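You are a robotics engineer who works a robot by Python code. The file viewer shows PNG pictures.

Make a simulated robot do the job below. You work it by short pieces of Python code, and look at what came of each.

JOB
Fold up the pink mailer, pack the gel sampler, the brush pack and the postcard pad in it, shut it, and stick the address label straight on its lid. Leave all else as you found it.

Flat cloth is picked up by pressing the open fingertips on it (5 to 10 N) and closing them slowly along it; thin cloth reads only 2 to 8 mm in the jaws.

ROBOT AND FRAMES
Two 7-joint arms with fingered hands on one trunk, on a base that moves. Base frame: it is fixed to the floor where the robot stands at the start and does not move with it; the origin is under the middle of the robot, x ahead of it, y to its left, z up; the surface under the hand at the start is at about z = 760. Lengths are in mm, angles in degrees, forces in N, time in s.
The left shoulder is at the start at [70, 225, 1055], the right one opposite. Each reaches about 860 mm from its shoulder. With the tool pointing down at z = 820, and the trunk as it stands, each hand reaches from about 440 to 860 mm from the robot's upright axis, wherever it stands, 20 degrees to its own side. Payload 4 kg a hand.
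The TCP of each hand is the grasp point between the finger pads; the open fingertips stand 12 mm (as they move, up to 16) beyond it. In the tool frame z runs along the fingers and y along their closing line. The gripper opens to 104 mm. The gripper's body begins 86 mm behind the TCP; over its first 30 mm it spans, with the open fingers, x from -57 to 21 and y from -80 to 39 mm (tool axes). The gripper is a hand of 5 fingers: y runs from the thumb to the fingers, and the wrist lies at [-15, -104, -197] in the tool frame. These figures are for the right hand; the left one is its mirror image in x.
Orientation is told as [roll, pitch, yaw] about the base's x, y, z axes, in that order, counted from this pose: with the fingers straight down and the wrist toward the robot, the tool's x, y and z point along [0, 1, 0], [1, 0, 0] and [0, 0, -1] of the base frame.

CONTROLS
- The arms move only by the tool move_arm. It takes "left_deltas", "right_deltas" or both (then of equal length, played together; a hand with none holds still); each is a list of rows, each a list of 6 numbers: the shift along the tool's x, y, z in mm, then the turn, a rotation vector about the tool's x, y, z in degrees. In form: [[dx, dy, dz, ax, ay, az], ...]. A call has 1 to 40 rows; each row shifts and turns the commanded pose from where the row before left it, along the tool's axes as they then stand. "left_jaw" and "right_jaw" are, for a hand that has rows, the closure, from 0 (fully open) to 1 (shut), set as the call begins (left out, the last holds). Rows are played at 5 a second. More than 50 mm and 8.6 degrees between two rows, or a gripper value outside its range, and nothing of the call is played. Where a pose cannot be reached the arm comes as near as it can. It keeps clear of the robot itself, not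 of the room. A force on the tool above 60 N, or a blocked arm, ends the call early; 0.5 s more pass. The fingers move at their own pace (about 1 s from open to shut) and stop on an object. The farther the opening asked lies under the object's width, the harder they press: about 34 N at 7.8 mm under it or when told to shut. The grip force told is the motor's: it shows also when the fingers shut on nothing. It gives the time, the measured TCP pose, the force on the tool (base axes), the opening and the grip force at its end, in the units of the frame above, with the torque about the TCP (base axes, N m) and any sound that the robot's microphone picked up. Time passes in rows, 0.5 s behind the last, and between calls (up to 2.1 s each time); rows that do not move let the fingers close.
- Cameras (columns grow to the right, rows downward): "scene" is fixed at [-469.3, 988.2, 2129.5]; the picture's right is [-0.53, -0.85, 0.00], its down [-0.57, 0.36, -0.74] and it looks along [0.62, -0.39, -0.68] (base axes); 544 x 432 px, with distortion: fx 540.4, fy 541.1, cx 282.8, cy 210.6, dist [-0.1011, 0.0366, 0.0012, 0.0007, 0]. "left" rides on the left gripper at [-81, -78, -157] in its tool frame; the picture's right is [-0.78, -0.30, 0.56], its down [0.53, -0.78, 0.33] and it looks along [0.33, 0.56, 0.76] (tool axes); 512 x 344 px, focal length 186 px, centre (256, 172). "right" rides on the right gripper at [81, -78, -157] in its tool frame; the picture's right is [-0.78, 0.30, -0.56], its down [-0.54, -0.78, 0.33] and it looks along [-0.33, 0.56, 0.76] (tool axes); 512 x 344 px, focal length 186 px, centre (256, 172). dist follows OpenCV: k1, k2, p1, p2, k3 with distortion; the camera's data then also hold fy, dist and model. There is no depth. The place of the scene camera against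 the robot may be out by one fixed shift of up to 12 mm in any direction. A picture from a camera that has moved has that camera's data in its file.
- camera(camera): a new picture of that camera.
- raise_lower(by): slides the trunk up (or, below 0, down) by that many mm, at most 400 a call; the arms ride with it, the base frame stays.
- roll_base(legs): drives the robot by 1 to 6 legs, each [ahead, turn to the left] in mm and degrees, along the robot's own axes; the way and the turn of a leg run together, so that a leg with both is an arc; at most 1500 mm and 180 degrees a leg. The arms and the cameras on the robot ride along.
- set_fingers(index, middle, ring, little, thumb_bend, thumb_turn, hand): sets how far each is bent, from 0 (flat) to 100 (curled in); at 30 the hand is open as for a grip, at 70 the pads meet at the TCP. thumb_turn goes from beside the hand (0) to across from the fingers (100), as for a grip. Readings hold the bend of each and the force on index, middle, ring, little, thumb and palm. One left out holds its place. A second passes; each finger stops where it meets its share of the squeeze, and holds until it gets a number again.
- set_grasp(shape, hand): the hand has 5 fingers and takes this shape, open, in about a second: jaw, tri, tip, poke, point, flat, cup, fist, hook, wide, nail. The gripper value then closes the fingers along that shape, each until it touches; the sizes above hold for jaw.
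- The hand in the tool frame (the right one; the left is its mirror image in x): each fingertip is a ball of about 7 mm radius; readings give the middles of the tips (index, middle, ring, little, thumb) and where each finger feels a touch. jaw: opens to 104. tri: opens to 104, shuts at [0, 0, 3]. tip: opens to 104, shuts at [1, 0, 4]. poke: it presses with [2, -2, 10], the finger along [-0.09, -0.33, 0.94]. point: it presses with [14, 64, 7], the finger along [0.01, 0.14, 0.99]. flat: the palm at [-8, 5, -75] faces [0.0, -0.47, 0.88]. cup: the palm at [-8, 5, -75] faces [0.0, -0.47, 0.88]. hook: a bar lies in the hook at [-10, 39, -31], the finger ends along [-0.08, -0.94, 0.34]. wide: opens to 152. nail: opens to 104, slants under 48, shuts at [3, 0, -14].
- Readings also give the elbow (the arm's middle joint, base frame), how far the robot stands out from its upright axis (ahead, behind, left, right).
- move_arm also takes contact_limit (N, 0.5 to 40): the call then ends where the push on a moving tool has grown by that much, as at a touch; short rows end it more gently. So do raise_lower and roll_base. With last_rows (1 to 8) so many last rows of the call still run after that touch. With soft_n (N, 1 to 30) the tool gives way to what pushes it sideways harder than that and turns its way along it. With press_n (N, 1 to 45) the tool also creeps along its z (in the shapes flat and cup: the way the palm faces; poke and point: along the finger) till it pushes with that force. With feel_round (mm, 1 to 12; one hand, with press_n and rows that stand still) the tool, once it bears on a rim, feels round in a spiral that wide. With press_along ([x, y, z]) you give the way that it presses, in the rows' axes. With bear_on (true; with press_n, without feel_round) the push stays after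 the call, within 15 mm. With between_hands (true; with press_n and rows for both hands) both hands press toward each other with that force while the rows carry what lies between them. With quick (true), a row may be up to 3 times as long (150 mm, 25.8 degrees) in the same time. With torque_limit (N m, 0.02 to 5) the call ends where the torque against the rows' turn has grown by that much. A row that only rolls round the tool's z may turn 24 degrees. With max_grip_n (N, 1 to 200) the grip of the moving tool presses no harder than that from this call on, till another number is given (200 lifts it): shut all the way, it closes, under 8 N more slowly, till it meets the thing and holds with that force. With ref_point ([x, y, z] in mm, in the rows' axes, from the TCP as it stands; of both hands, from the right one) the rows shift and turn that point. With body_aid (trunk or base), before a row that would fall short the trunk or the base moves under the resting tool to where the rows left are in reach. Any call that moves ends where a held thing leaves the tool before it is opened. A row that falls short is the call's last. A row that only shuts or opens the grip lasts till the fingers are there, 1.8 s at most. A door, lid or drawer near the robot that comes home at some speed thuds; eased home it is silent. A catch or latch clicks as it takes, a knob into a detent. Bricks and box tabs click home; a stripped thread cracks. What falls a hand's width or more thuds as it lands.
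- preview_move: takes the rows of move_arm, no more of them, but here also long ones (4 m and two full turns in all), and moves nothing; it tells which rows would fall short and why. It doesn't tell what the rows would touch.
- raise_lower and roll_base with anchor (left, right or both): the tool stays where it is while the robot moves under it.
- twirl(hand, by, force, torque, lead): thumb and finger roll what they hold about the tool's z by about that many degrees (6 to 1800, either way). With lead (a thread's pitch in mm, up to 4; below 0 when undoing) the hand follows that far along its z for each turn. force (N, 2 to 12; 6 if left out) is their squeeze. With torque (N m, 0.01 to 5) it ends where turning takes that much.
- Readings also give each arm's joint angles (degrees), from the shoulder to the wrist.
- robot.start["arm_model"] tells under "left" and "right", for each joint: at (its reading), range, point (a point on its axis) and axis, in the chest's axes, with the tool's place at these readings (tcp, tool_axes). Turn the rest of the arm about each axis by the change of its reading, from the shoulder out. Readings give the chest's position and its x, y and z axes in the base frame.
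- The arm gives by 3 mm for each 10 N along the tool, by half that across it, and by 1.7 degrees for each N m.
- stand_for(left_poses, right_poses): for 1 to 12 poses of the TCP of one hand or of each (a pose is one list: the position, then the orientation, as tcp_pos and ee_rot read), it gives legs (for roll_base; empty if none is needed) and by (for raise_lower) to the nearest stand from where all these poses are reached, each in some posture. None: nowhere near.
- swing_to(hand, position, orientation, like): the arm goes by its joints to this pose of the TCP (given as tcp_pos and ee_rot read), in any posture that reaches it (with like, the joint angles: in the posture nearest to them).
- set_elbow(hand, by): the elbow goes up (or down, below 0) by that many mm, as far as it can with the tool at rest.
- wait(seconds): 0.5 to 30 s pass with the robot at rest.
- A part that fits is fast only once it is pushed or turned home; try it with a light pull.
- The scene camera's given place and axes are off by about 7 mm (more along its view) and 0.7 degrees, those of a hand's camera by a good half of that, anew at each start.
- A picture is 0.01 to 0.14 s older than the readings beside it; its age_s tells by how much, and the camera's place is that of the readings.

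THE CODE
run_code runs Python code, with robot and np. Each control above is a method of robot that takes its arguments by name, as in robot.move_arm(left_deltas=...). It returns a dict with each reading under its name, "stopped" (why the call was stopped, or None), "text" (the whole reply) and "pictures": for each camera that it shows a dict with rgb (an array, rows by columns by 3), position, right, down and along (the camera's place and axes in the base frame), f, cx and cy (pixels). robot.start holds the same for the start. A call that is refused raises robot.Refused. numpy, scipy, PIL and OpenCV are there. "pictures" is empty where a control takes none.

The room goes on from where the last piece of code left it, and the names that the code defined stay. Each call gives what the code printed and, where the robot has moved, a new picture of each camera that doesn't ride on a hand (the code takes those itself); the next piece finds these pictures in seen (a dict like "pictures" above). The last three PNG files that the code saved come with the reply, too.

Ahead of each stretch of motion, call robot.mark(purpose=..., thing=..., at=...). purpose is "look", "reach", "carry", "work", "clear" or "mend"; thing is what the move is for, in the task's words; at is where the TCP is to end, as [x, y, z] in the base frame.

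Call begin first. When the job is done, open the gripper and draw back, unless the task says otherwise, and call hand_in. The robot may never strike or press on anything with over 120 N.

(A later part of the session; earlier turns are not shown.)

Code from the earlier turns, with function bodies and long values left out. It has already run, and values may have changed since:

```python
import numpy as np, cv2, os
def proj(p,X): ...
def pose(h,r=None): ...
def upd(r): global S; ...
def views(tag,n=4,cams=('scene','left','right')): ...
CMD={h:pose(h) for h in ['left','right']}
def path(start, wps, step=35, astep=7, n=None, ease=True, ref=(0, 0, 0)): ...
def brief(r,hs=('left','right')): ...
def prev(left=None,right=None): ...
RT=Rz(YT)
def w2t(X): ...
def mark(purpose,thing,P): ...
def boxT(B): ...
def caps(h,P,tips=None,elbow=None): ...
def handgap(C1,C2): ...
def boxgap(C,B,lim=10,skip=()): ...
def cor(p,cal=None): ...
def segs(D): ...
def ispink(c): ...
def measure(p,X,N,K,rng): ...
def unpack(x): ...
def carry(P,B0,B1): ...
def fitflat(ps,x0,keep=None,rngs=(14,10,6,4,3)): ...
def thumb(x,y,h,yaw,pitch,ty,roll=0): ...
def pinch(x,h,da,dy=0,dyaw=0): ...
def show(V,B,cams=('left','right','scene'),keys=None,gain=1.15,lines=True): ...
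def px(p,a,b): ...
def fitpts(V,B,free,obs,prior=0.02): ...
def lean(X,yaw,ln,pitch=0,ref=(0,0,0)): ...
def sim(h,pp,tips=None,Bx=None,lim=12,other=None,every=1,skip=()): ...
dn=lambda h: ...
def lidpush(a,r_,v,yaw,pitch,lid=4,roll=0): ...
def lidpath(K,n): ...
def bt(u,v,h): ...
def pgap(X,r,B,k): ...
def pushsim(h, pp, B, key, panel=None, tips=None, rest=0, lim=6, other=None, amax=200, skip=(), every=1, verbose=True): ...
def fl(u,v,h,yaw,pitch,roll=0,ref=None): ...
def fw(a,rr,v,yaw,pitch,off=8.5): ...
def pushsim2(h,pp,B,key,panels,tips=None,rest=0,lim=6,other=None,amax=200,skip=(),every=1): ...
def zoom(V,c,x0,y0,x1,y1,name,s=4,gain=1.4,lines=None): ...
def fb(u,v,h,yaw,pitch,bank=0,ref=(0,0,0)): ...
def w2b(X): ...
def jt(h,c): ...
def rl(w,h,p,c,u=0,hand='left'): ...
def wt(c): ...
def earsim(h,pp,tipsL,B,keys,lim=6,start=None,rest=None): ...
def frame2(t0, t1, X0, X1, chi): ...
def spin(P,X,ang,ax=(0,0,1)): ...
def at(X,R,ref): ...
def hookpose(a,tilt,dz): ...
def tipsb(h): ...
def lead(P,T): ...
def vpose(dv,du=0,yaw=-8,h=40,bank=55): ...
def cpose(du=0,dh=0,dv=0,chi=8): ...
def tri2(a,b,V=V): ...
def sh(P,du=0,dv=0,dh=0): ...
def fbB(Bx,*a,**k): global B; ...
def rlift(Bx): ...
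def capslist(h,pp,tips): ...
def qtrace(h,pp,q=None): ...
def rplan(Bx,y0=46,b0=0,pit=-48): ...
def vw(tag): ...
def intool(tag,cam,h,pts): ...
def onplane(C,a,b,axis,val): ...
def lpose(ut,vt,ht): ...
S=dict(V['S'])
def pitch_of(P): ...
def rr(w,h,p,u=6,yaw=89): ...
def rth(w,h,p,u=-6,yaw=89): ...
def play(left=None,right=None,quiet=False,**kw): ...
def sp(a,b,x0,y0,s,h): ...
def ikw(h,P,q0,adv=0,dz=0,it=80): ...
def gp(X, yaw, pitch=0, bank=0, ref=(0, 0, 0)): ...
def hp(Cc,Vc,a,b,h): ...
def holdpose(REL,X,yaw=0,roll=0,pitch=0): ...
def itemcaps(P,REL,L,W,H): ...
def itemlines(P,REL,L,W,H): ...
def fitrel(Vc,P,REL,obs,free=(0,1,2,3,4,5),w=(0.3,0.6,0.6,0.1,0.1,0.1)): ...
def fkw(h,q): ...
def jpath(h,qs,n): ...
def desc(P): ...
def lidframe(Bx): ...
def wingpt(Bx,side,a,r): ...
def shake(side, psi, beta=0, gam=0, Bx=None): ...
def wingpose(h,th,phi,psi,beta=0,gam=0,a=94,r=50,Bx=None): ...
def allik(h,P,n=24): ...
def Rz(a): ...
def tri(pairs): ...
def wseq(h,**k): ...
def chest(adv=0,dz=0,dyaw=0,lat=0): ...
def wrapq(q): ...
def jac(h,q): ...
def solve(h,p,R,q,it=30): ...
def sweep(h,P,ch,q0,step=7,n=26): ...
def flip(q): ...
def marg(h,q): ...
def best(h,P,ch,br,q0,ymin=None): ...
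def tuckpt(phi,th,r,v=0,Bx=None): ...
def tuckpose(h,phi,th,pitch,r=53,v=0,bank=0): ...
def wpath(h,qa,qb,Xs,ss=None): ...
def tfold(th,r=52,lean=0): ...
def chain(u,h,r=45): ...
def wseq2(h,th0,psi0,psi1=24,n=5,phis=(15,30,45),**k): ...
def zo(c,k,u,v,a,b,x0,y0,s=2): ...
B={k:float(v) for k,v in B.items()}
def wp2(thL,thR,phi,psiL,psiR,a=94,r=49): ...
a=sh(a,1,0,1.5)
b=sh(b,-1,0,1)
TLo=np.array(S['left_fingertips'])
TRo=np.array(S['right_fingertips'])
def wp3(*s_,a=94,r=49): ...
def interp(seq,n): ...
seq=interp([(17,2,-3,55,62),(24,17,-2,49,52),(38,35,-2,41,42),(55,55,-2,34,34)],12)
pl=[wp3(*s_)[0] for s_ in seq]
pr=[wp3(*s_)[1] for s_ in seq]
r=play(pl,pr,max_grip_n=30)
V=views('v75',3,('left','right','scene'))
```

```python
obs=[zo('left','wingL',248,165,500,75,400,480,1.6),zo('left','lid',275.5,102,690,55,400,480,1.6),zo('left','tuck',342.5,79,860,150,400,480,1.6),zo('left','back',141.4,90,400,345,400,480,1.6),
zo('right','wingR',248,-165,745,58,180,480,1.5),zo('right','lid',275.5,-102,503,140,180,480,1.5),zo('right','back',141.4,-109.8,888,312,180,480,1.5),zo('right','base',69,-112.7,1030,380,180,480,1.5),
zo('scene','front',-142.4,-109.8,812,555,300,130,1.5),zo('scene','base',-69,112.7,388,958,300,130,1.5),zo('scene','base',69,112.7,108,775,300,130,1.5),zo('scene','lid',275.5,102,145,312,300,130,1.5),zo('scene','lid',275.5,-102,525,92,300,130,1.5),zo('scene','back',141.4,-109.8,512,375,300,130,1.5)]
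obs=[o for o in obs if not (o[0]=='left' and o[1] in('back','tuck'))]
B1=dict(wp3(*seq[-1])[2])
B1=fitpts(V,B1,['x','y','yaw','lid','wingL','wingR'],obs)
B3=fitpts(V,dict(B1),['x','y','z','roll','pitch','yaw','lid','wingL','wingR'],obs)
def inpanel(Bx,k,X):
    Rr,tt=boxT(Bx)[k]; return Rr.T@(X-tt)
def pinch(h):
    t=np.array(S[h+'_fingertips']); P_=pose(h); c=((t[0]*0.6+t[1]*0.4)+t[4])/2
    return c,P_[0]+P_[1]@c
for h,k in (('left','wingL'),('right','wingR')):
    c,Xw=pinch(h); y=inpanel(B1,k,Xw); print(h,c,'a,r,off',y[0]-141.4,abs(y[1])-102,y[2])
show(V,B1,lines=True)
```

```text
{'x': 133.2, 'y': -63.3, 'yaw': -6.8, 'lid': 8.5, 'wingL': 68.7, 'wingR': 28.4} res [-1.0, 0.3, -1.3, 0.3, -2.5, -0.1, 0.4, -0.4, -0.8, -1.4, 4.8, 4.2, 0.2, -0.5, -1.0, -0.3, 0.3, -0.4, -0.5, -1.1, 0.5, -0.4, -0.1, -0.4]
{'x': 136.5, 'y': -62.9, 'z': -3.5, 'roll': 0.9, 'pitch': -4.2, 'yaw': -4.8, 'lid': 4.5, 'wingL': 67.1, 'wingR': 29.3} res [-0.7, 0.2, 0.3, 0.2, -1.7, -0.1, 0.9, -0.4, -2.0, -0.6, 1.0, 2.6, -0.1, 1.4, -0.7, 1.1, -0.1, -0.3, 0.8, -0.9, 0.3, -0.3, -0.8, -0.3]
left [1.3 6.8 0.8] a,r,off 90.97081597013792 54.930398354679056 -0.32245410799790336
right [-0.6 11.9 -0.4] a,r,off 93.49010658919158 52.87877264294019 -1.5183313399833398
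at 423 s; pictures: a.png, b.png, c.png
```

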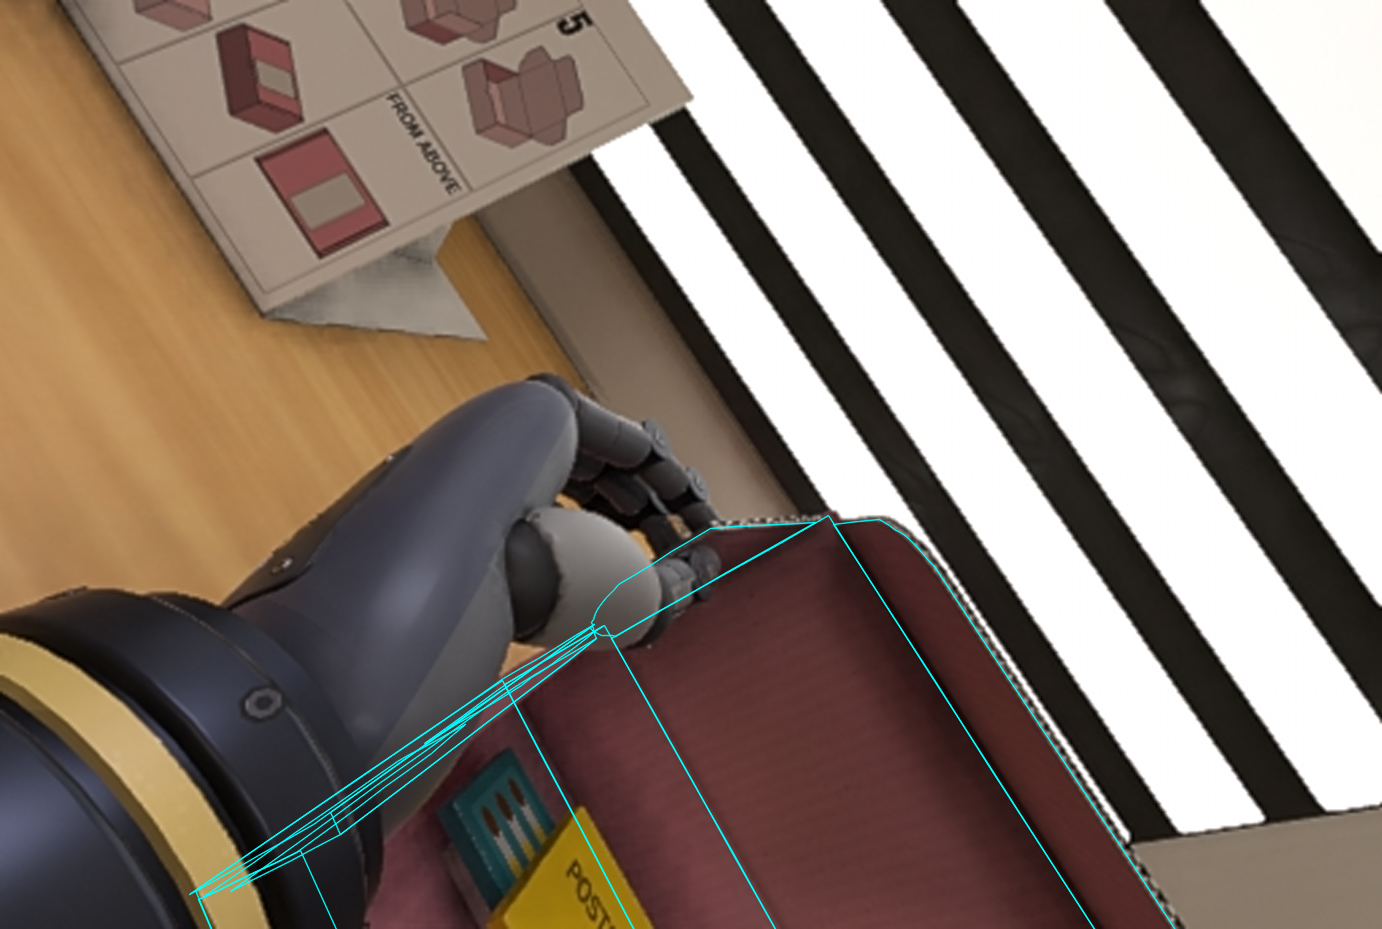

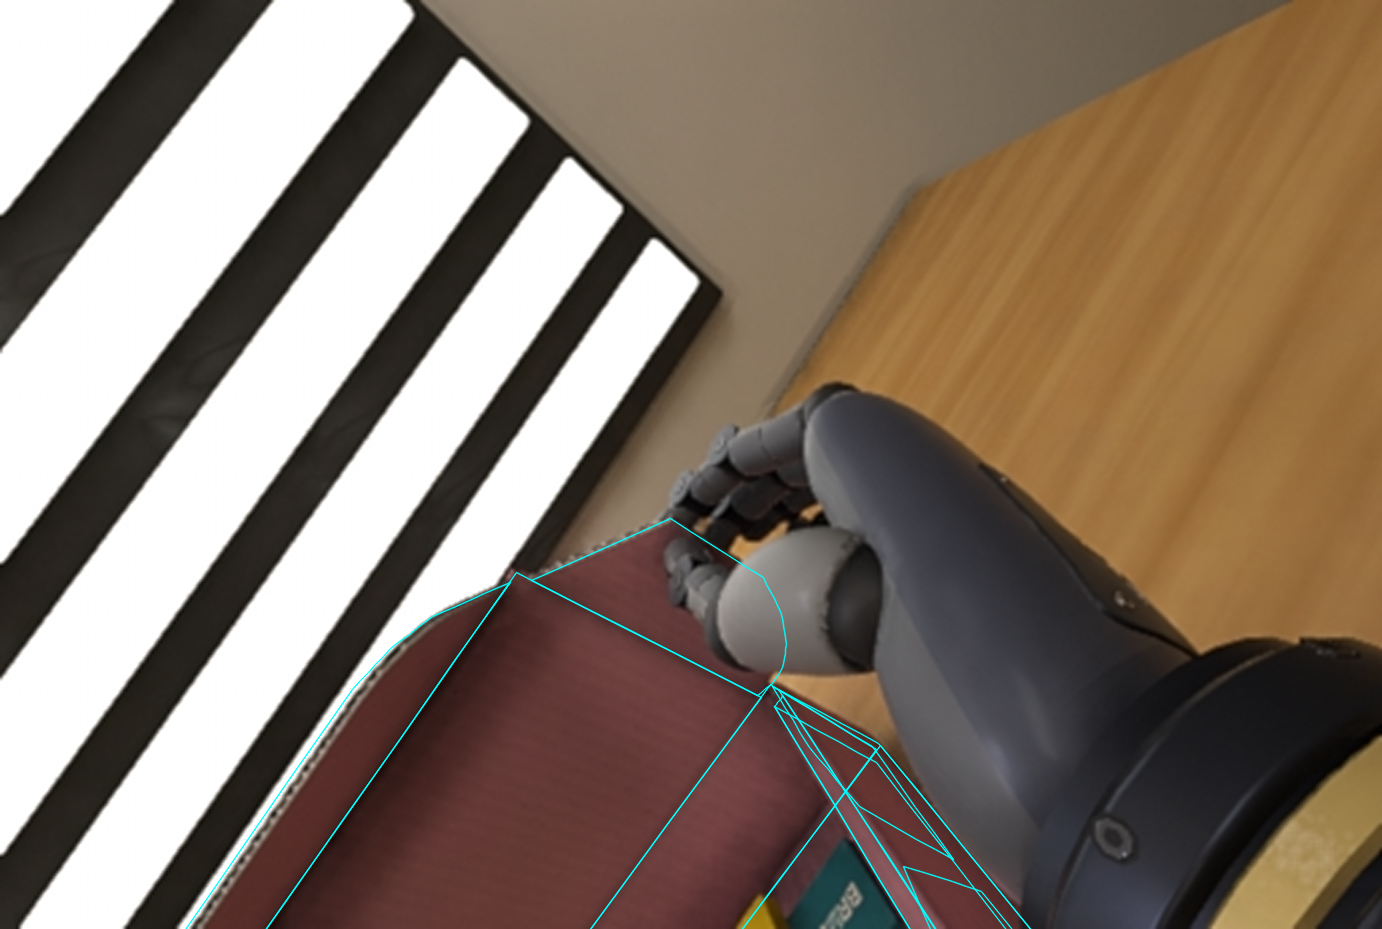

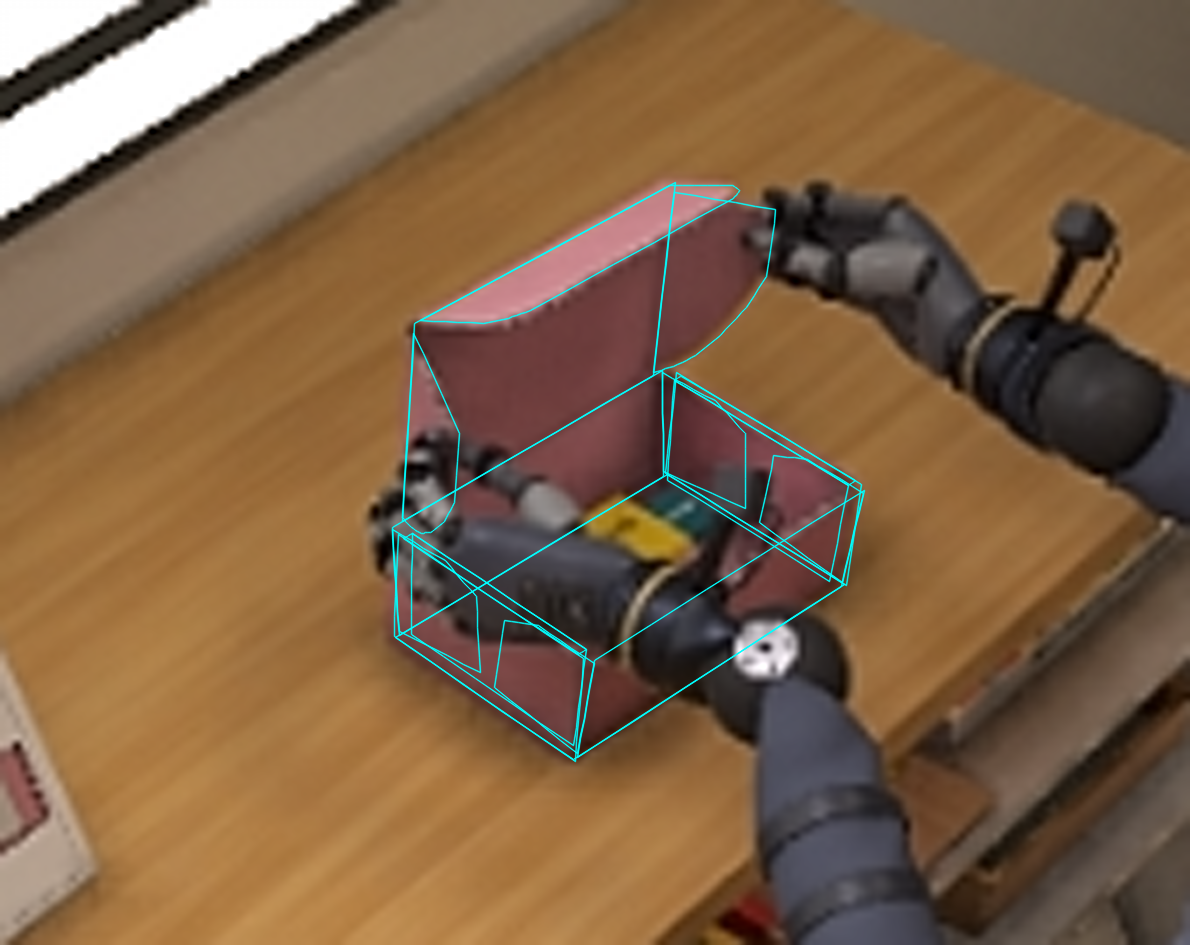

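```python
B={k:float(v) for k,v in B1.items()}
AR={'left':(91,55),'right':(93.5,53)}
PIN={h:pinch(h)[0] for h in ('left','right')}
TPN={h:np.array(S[h+'_fingertips']) for h in ('left','right')}
def wm(h,th,phi,psi): return wingpose(h,th,phi,psi,a=AR[h][0],r=AR[h][1])[0]
def psi_of(h,P_):
    z=RT.T@P_[1][:,2]; an=np.degrees(np.arctan2(z[1],z[0]))-B['yaw']; return an if h=='right' else -an
phi0=B['lid']-7.7
OFF={h:CMD[h][0]-wm(h,B['wing'+h[0].upper()],phi0,psi_of(h,CMD[h]))[0] for h in ('left','right')}
print(phi0,{h:(psi_of(h,CMD[h]),RT.T@OFF[h]) for h in OFF})
def wc(h,th,phi,psi):
    P_=wm(h,th,phi,psi); return (P_[0]+OFF[h],P_[1])
def Bw(thL,thR,phi):
    Bx=dict(B); Bx.update(wingL=thL,wingR=thR,lid=phi+7.7); return Bx
seq=interp([(69,28.4,0.8,29,39),(69,50,0,29,24),(70,72,-1,29,19)],10)
pl=[wc('left',s[0],s[2],s[3]) for s in seq]; pr=[wc('right',s[1],s[2],s[4]) for s in seq]
print(handgap(caps('left',pl[-1],TPN['left']),caps('right',pr[-1],TPN['right'])))
r=prev(pl,pr)
```

```text
0.8078137528073013 {'left': (np.float64(29.03482887706682), array([ 2.2, -3. ,  2.8])), 'right': (np.float64(38.9651711229332), array([ 1.1,  2.6, -1.4]))}
(np.float64(101.0), 'flange', 'flange')
preview 10 rows: every row is in reach
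left fingertips at the last pose, as now bent (base frame): [[810.0, 42.0, 934.0], [808.0, 43.0, 916.0], [815.0, 65.0, 899.0], [804.0, 69.0, 884.0], [804.0, 29.0, 927.0]]
right fingertips at the last pose, as now bent (base frame): [[856.0, -199.0, 934.0], [855.0, -201.0, 915.0], [862.0, -217.0, 899.0], [853.0, -225.0, 885.0], [845.0, -193.0, 927.0]]
at 423 s; pictures: scene
```

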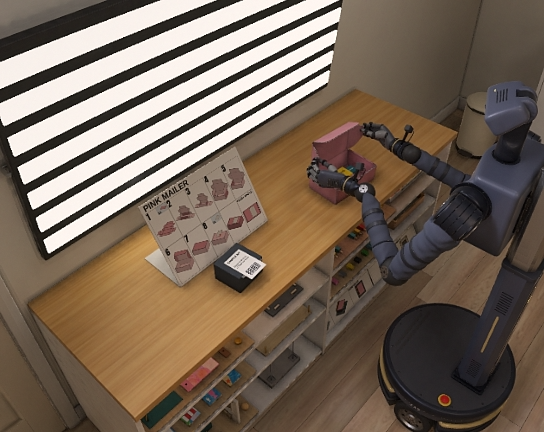

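```python
mark('work','mailer wings',pr[-1])
r=play(pl,pr)
print(S['left_fingertips'],S['left_bend'],S['left_wrist_torque']); print(S['right_fingertips'],S['right_bend'],S['right_wrist_torque'])
V=views('v76',3,('left','right','scene'))
show(V,Bw(70,72,-1),lines=True,gain=1.4)
```

```text
t 424.8 stopped None
  left tcp [802.   30.4 927.1] T [170.8  48.  166.8] err [-3.1  2.  -1.9] 0.5 F [ 0.7  3.2 -1.4] w 1.5 ff [4.8, 6.3, 0.0, 0.1, 8.4, 0.1] q [21, 5, -34, 94, -51, -41, 152]
  right tcp [ 844.2 -189.1  926.1] T [ 146.2 -174.1  165.8] err [-1.9 -3.  -0.5] 0.5 F [ 0.2 -3.2  2.2] w 0.0 ff [8.0, 7.8, 0.0, 0.0, 12.9, 0.1] q [12, 2, -20, 102, -65, -51, 151]
   left_touch [[-6.1, 9.4, 2.9], [13.4, 8.8, 4.9], None, None, [0.1, 4.9, -0.1]]
   right_touch [[7.1, 13.0, 2.9], [-11.8, 12.4, 2.4], None, None, [0.4, 10.4, -2.1]]
   left joints allow a turn about the tool's z of [40.0, -120.0]
   right joints allow a turn about the tool's z of [40.0, -350.0]
[[-7.3, 13.0, 1.8], [12.1, 13.9, -0.9], [28.2, 36.3, -0.1], [42.9, 37.8, -12.1], [2.1, -1.4, 1.0]] [67.0, 68.0, 48.0, 48.0, 75.0, 100.0] [0.05, 0.03, 0.07]
[[7.2, 17.5, 3.0], [-12.7, 18.3, 1.7], [-27.8, 36.6, 0.1], [-41.7, 37.7, -11.8], [0.1, 6.0, -1.9]] [62.0, 63.0, 48.0, 48.0, 78.0, 100.0] [-0.03, -0.01, -0.06]
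at 425 s; pictures: scene, a.png, b.png, c.png
```

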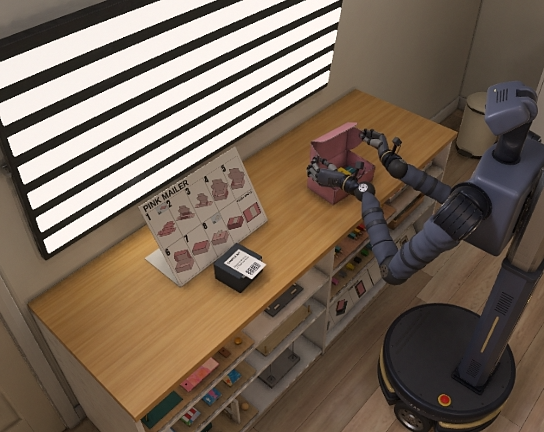

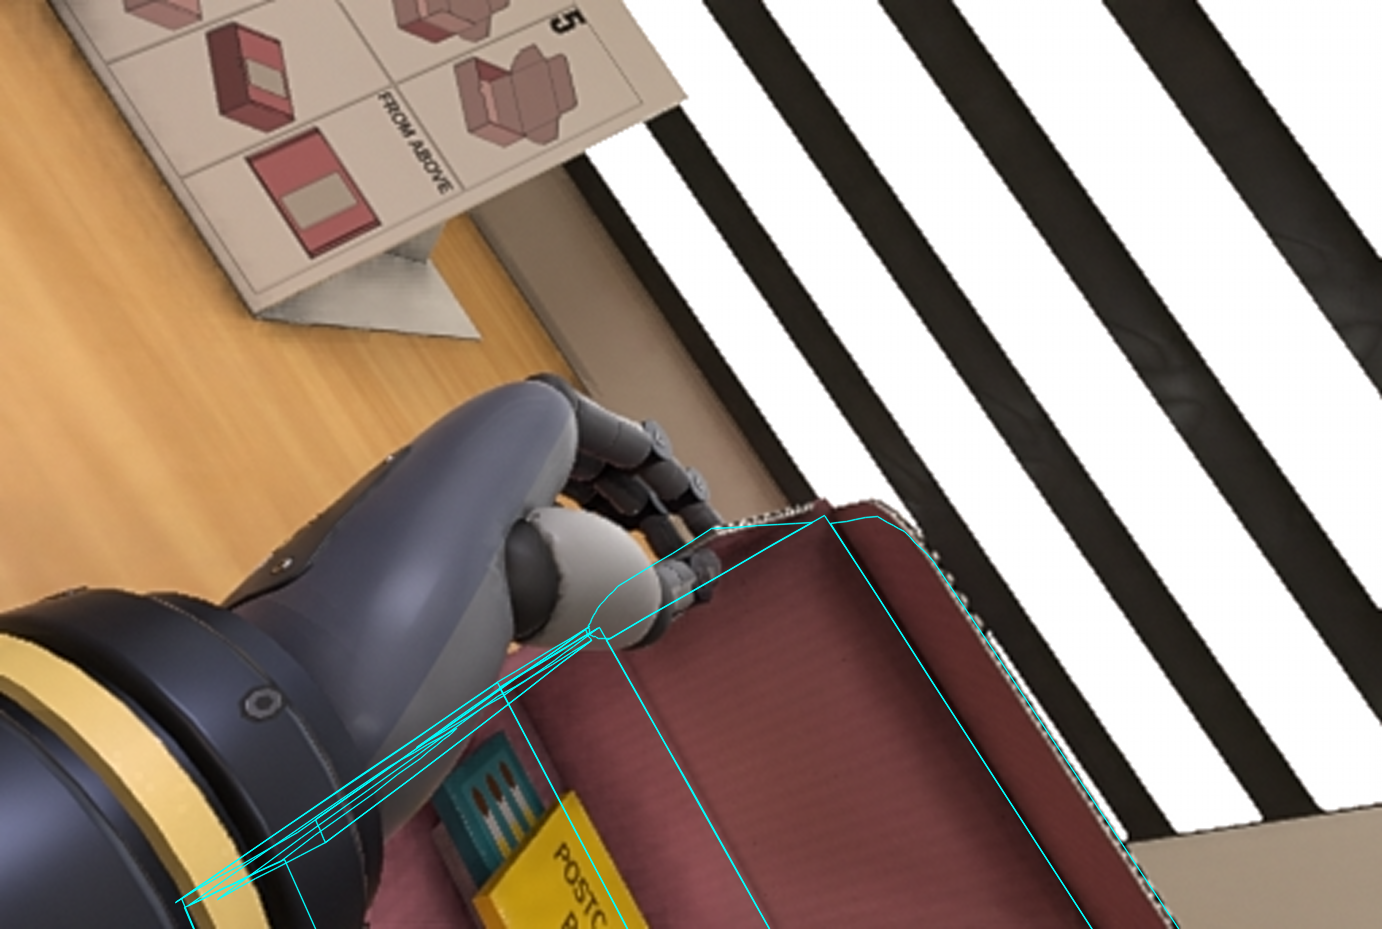

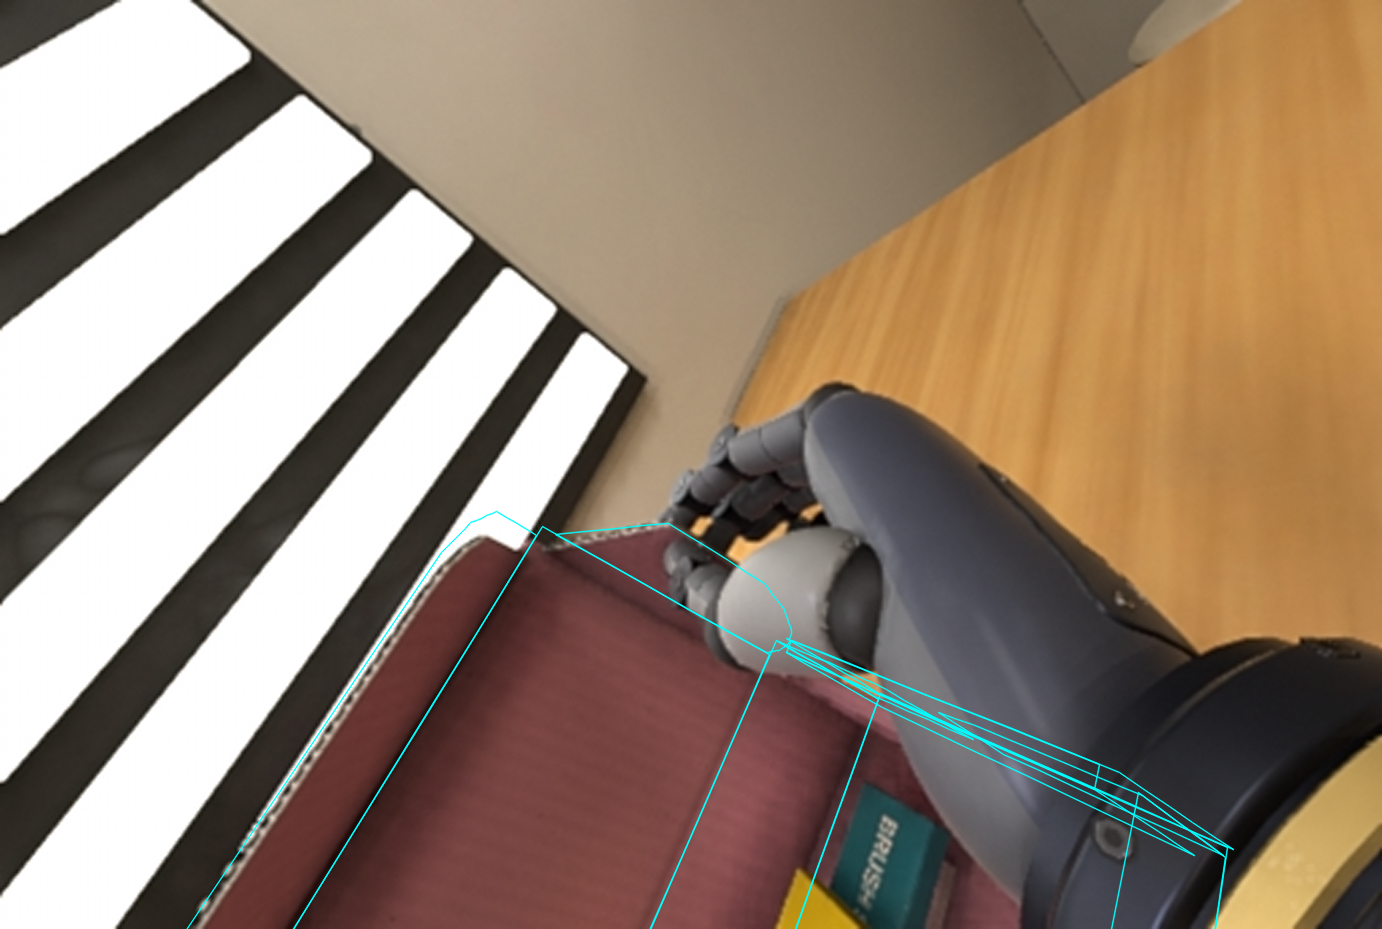

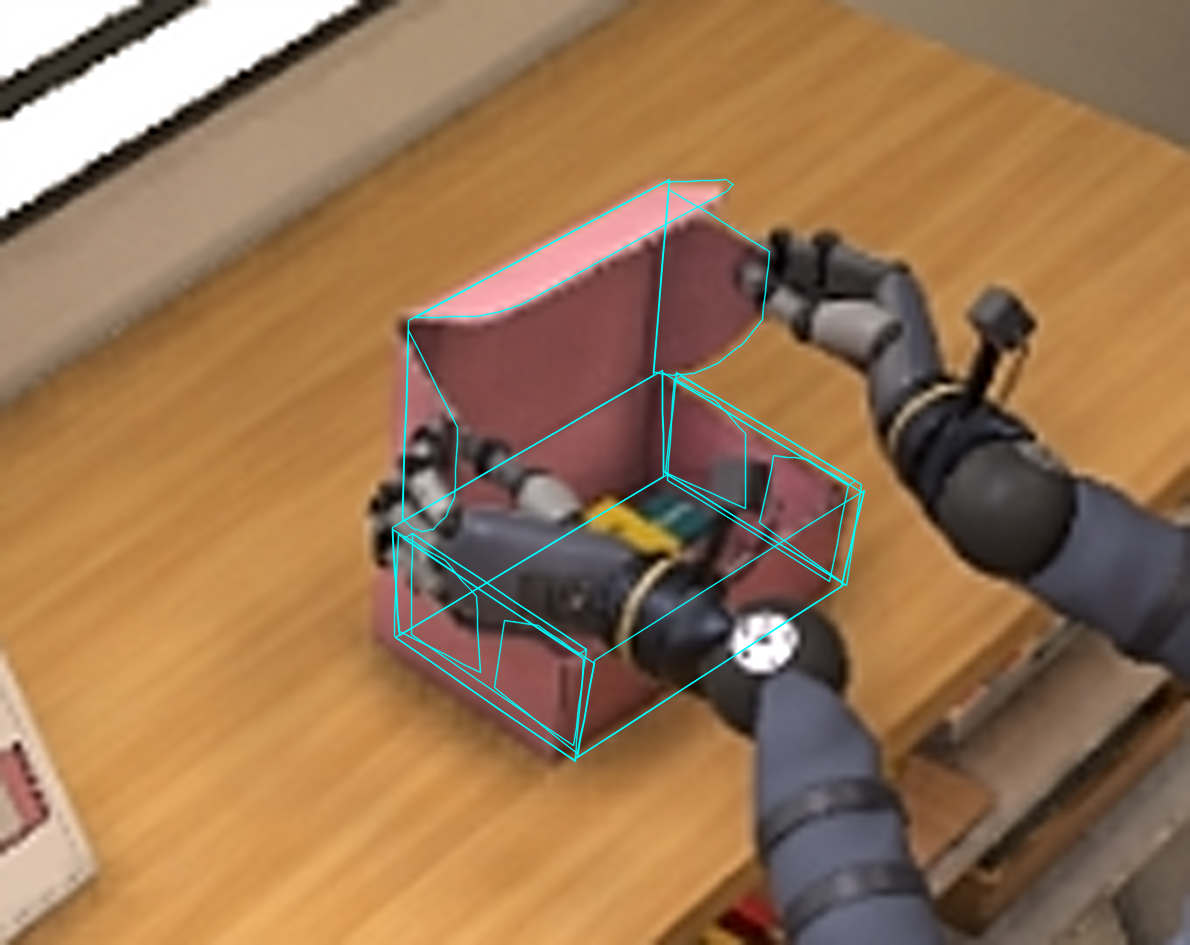

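```python
show(V,B,lines=False,gain=1.6)
```

```text
at 425 s; pictures: a.png, b.png, c.png
```

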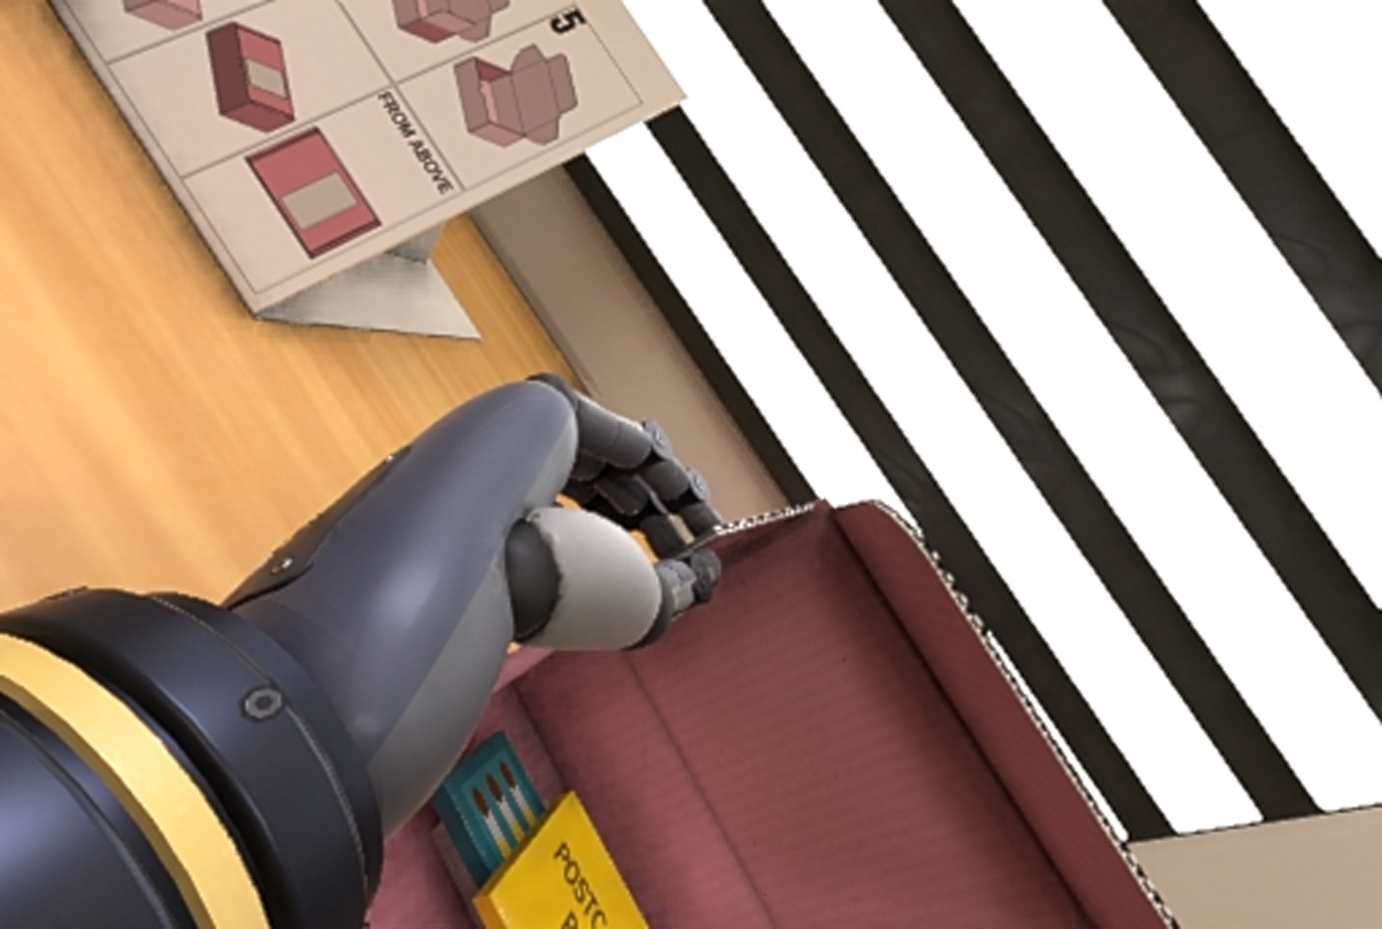

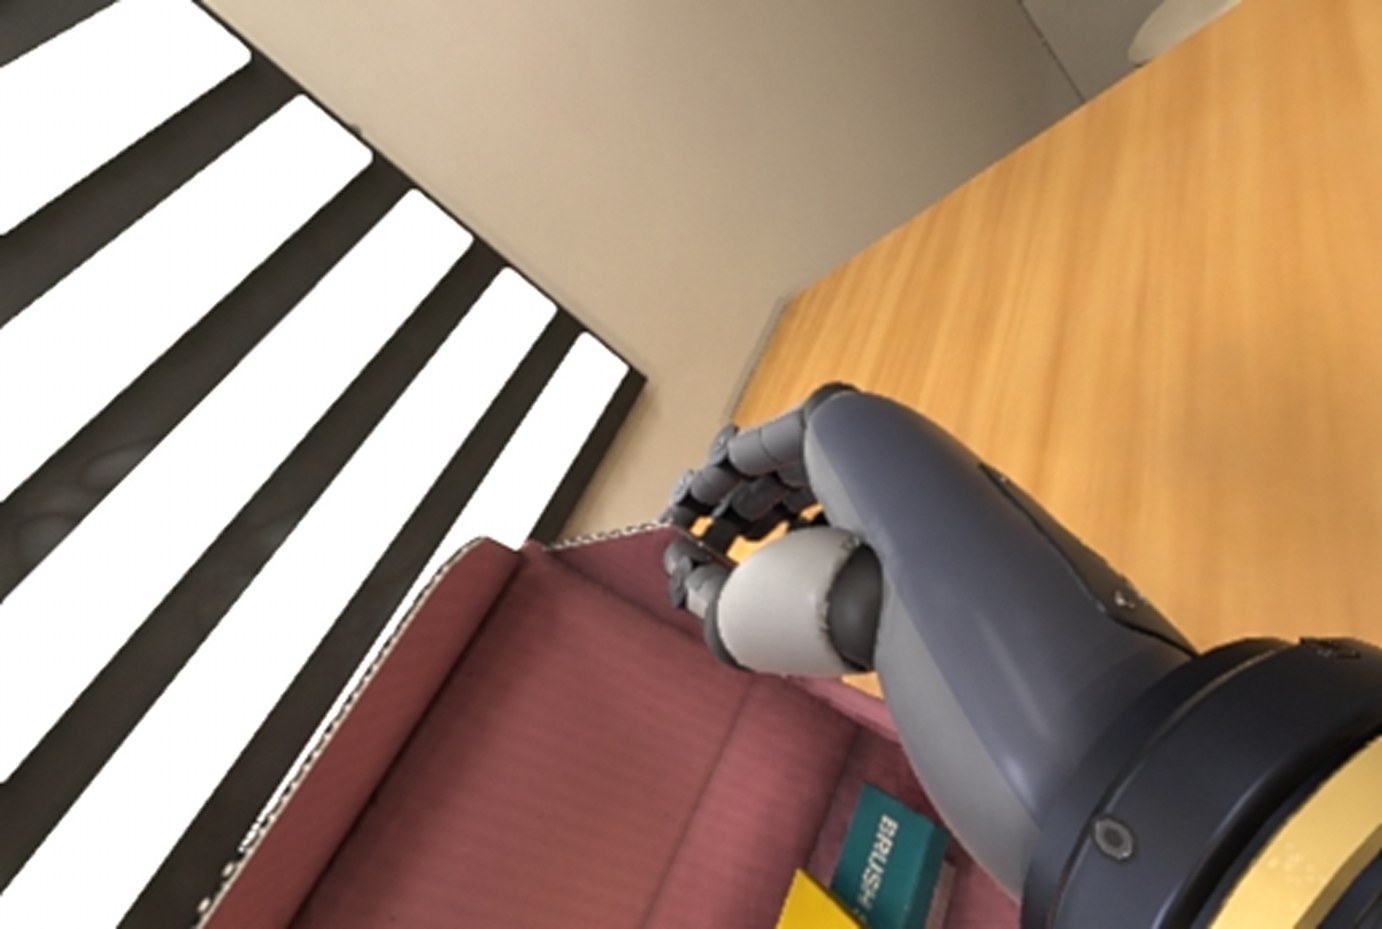

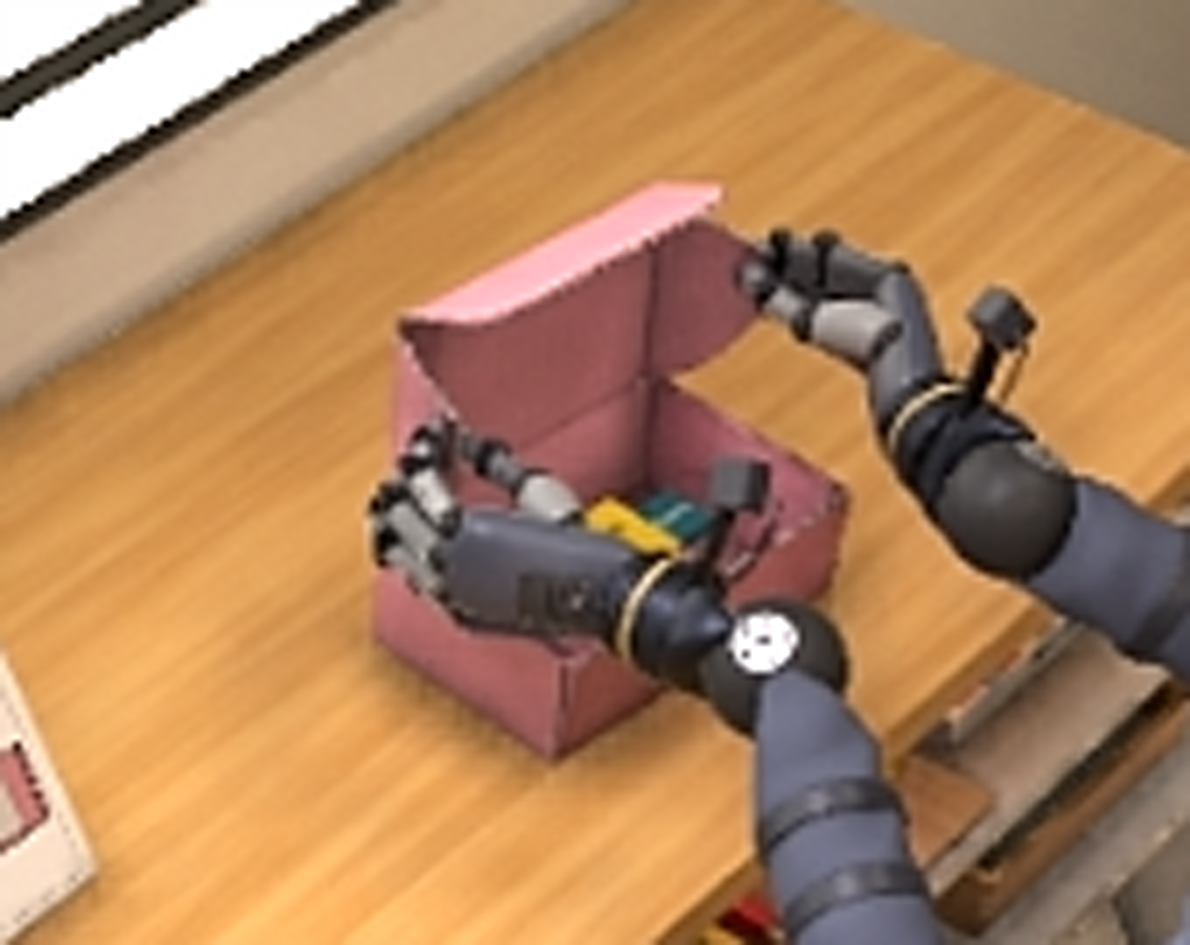

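```python
from scipy.optimize import least_squares
def fit2(V,B0,free,pts=(),lns=(),pins=(),prior=0.02):
    C={c:cor(V[c]) for c in V if isinstance(V[c],dict) and 'rgb' in V[c]}
    def W(T,k,u,v,w=0): return T[k][0]@np.array([u,v,w])+T[k][1]
    def res(x):
        Bx=dict(B0); Bx.update(zip(free,x)); T=boxT(Bx); o=[]
        for c,k,u,v,a,b in pts:
            o+=list(np.ravel(proj(C[c],W(T,k,u,v)))[:2]-np.array(px(V[c],a,b)))
        for c,k,p0,p1,a,b in lns:
            A_=np.ravel(proj(C[c],W(T,k,*p0)))[:2]; B_=np.ravel(proj(C[c],W(T,k,*p1)))[:2]; d=(B_-A_)/np.linalg.norm(B_-A_); e=np.array(px(V[c],a,b))-A_
            o.append(d[0]*e[1]-d[1]*e[0])
        for k,Xw in pins: o.append((T[k][0].T@(Xw-T[k][1]))[2]*0.7)
        return np.r_[o,prior*(np.array(x)-[B0[k] for k in free])]
    s=least_squares(res,[B0[k] for k in free],loss='soft_l1')
    Bx=dict(B0); Bx.update({k:float(v) for k,v in zip(free,s.x)})
    print({k:round(Bx[k],1) for k in free},'res',np.round(s.fun[:-len(free)],1).tolist()); return Bx
HIN=((141.4,-100),(141.4,100)); TCR=((275.5,-100),(275.5,100)); BCR=((69,-100),(69,100))
pts=[('left','wingL',248,165,714,530),('left','lid',275.5,102,822,501),('right','wingR',248,-165,669,524),('right','lid',275.5,-102,531,541),
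('scene','front',-142.4,-109.8,848,497),('scene','base',-69,112.7,553,760),('scene','base',69,112.7,373,640),('scene','lid',275.5,102,400,322),('scene','lid',275.5,-102,660,182)]
lns=[('left','lid',*HIN,640,680),('left','lid',*HIN,765,905),('right','lid',*HIN,745,700),('right','lid',*HIN,655,905),('left','lid',*TCR,860,560),('left','lid',*TCR,1080,910),('right','lid',*TCR,500,585),('right','lid',*TCR,300,910),
('right','lid',(141,-102),(275,-102),620,594),('right','lid',(141,-102),(275,-102),690,632)]
pins=[('wingL',pinch('left')[1]),('wingR',pinch('right')[1])]
B1=fit2(V,Bw(72,62,0),['x','y','yaw','lid','wingL','wingR'],pts,lns,pins)
B3=fit2(V,B1,['x','y','z','roll','yaw','lid','wingL','wingR'],pts,lns,pins)
def pinrep(Bx):
    for h,k in (('left','wingL'),('right','wingR')):
        c,Xw=pinch(h); y=inpanel(Bx,k,Xw); print(h,c,'a,r,off',np.round([y[0]-141.4,abs(y[1])-102,y[2]],1))
pinrep(B1); pinrep(B3)
```

```text
{'x': 139.7, 'y': -54.8, 'yaw': -8.0, 'lid': 7.8, 'wingL': 79.9, 'wingR': 63.0} res [-0.2, 0.7, -2.1, -0.9, -1.0, -0.4, 0.4, 0.3, -0.2, -0.3, -0.6, 0.2, 0.4, -0.5, -1.2, -0.1, -0.2, 0.1, 0.6, 0.9, -0.2, -1.2, 1.3, -0.1, 1.6, 0.7, -1.3, -1.2, 0.9, -0.2]
{'x': 138.0, 'y': -53.4, 'z': 2.6, 'roll': 0.8, 'yaw': -6.8, 'lid': 8.4, 'wingL': 78.9, 'wingR': 63.5} res [0.0, 0.3, -0.6, -1.5, -0.1, -0.2, 0.4, 0.3, -0.0, -0.5, 0.3, 0.1, 0.6, -0.3, -0.2, -0.1, 0.1, 0.2, 0.6, 0.8, -0.4, -1.3, -0.0, -0.2, 1.4, -0.8, -0.8, -0.2, 0.6, -0.3]
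left [1.3 6.  0.9] a,r,off [92.8 59.3  1.3]
right [-0.3 11.9  0.3] a,r,off [92.8 57.6 -0.2]
left [1.3 6.  0.9] a,r,off [90.4 54.4  0.9]
right [-0.3 11.9  0.3] a,r,off [93.5 57.2 -0.4]
at 425 s; pictures: none, as the robot has not moved
```

```python
B.update(x=138.5,y=-54,yaw=-7.2,lid=8.2,wingL=79.3,wingR=63.3)
AR={'left':(91,56),'right':(93.5,57)}
def rebase():
    global PIN,OFF,TPN
    PIN={h:pinch(h)[0] for h in ('left','right')}; TPN={h:np.array(S[h+'_fingertips']) for h in ('left','right')}
    OFF={h:CMD[h][0]-wm(h,B['wing'+h[0].upper()],B['lid']-7.7,psi_of(h,CMD[h]))[0] for h in ('left','right')}
    print({h:(round(psi_of(h,CMD[h]),1),RT.T@OFF[h]) for h in OFF})
rebase()
seq=interp([(79.3,63.3,0.5,28.6,19.4,0),(81,80,0.5,28,16,1),(88,93,0.5,26,15,1),(97,101,0.5,24,15,1)],9)
pl=[sh(wc('left',s[0],s[2],s[3]),0,0,-4*s[5]) for s in seq]; pr=[sh(wc('right',s[1],s[2],s[4]),0,0,-1*s[5]) for s in seq]
print(handgap(caps('left',pl[-1],TPN['left']),caps('right',pr[-1],TPN['right'])))
ext=[(97,101,f,24,15) for f in (15,30,45)]
r=prev(pl+[wc('left',s[0],s[2],s[3]) for s in ext],pr+[wc('right',s[1],s[2],s[4]) for s in ext])
```

```text
{'left': (np.float64(28.6), array([ 2.5, -5.2,  4.1])), 'right': (np.float64(19.4), array([1.3, 2.2, 0.1]))}
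(np.float64(12.2), 'flange', 'flange')
preview 12 rows: every row is in reach
left fingertips at the last pose, as now bent (base frame): [[764.0, 16.0, 869.0], [763.0, 17.0, 851.0], [768.0, 40.0, 834.0], [757.0, 43.0, 819.0], [760.0, 3.0, 860.0]]
right fingertips at the last pose, as now bent (base frame): [[796.0, -174.0, 867.0], [795.0, -175.0, 848.0], [801.0, -192.0, 832.0], [791.0, -199.0, 818.0], [786.0, -165.0, 860.0]]
at 425 s; pictures: scene
```

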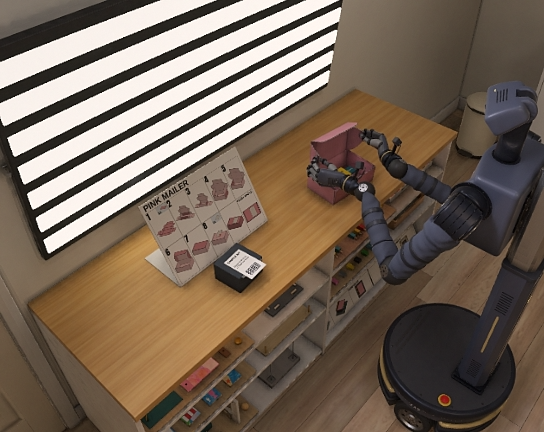

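```python
seq=interp([(79.3,63.3,0.5,28.6,19.4,0),(81,80,0.5,28,18,1),(88,93,0.5,26,18.5,1),(97,100,0.5,24.5,19.5,1)],9)
pl=[sh(wc('left',s[0],s[2],s[3]),0,0,-4*s[5]) for s in seq]; pr=[sh(wc('right',s[1],s[2],s[4]),0,0,-1*s[5]) for s in seq]
print(handgap(caps('left',pl[-1],TPN['left']),caps('right',pr[-1],TPN['right'])))
mark('work','mailer wings',pr[-1])
r=play(pl,pr)
print(S['left_fingertips'],S['left_bend'],S['left_wrist_torque']); print(S['right_fingertips'],S['right_bend'],S['right_wrist_torque'])
V=views('v77',3,('left','right','scene'))
show(V,B,lines=False,gain=1.6)
```

```text
(np.float64(32.6), 'flange', 'flange')
t 427.0 stopped None
  left tcp [805.4  15.4 923.3] T [169.7  32.7 163. ] err [-1.6  3.9 -1.7] 0.6 F [ 0.5  5.1 -0.1] w 2.2 ff [6.4, 11.9, 0.1, 0.1, 13.2, 0.0] q [21, 0, -35, 91, -58, -45, 154]
  right tcp [ 834.2 -155.2  925.6] T [ 146.7 -138.8  165.3] err [-0.  -3.5  0.1] 0.9 F [-1.  -5.9  1.5] w 4.6 ff [5.9, 10.1, 0.1, 0.1, 10.8, 0.1] q [14, 1, -26, 99, -68, -57, 154]
   left_touch [[-6.7, 9.2, 4.0], [12.8, 10.1, 5.8], None, None, [0.9, 2.3, -3.0]]
   right_touch [[9.8, 12.5, 7.1], [-13.4, 12.6, 7.9], None, None, [-0.6, -0.3, -2.9]]
   left joints allow a turn about the tool's z of [340.0, -40.0]
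   right joints allow a turn about the tool's z of [30.0, -360.0]
[[-6.3, 12.3, 2.0], [10.9, 13.6, -1.1], [28.2, 36.3, -0.1], [42.9, 37.8, -12.1], [0.7, -2.1, 0.5]] [69.0, 68.0, 48.0, 48.0, 76.0, 100.0] [0.06, 0.05, 0.2]
[[7.2, 13.6, 2.3], [-11.4, 14.9, 0.9], [-27.8, 36.6, 0.1], [-41.7, 37.7, -11.8], [-1.2, -4.2, -0.2]] [66.0, 66.0, 48.0, 48.0, 73.0, 100.0] [-0.06, 0.01, -0.22]
at 427 s; pictures: scene, a.png, b.png, c.png
```

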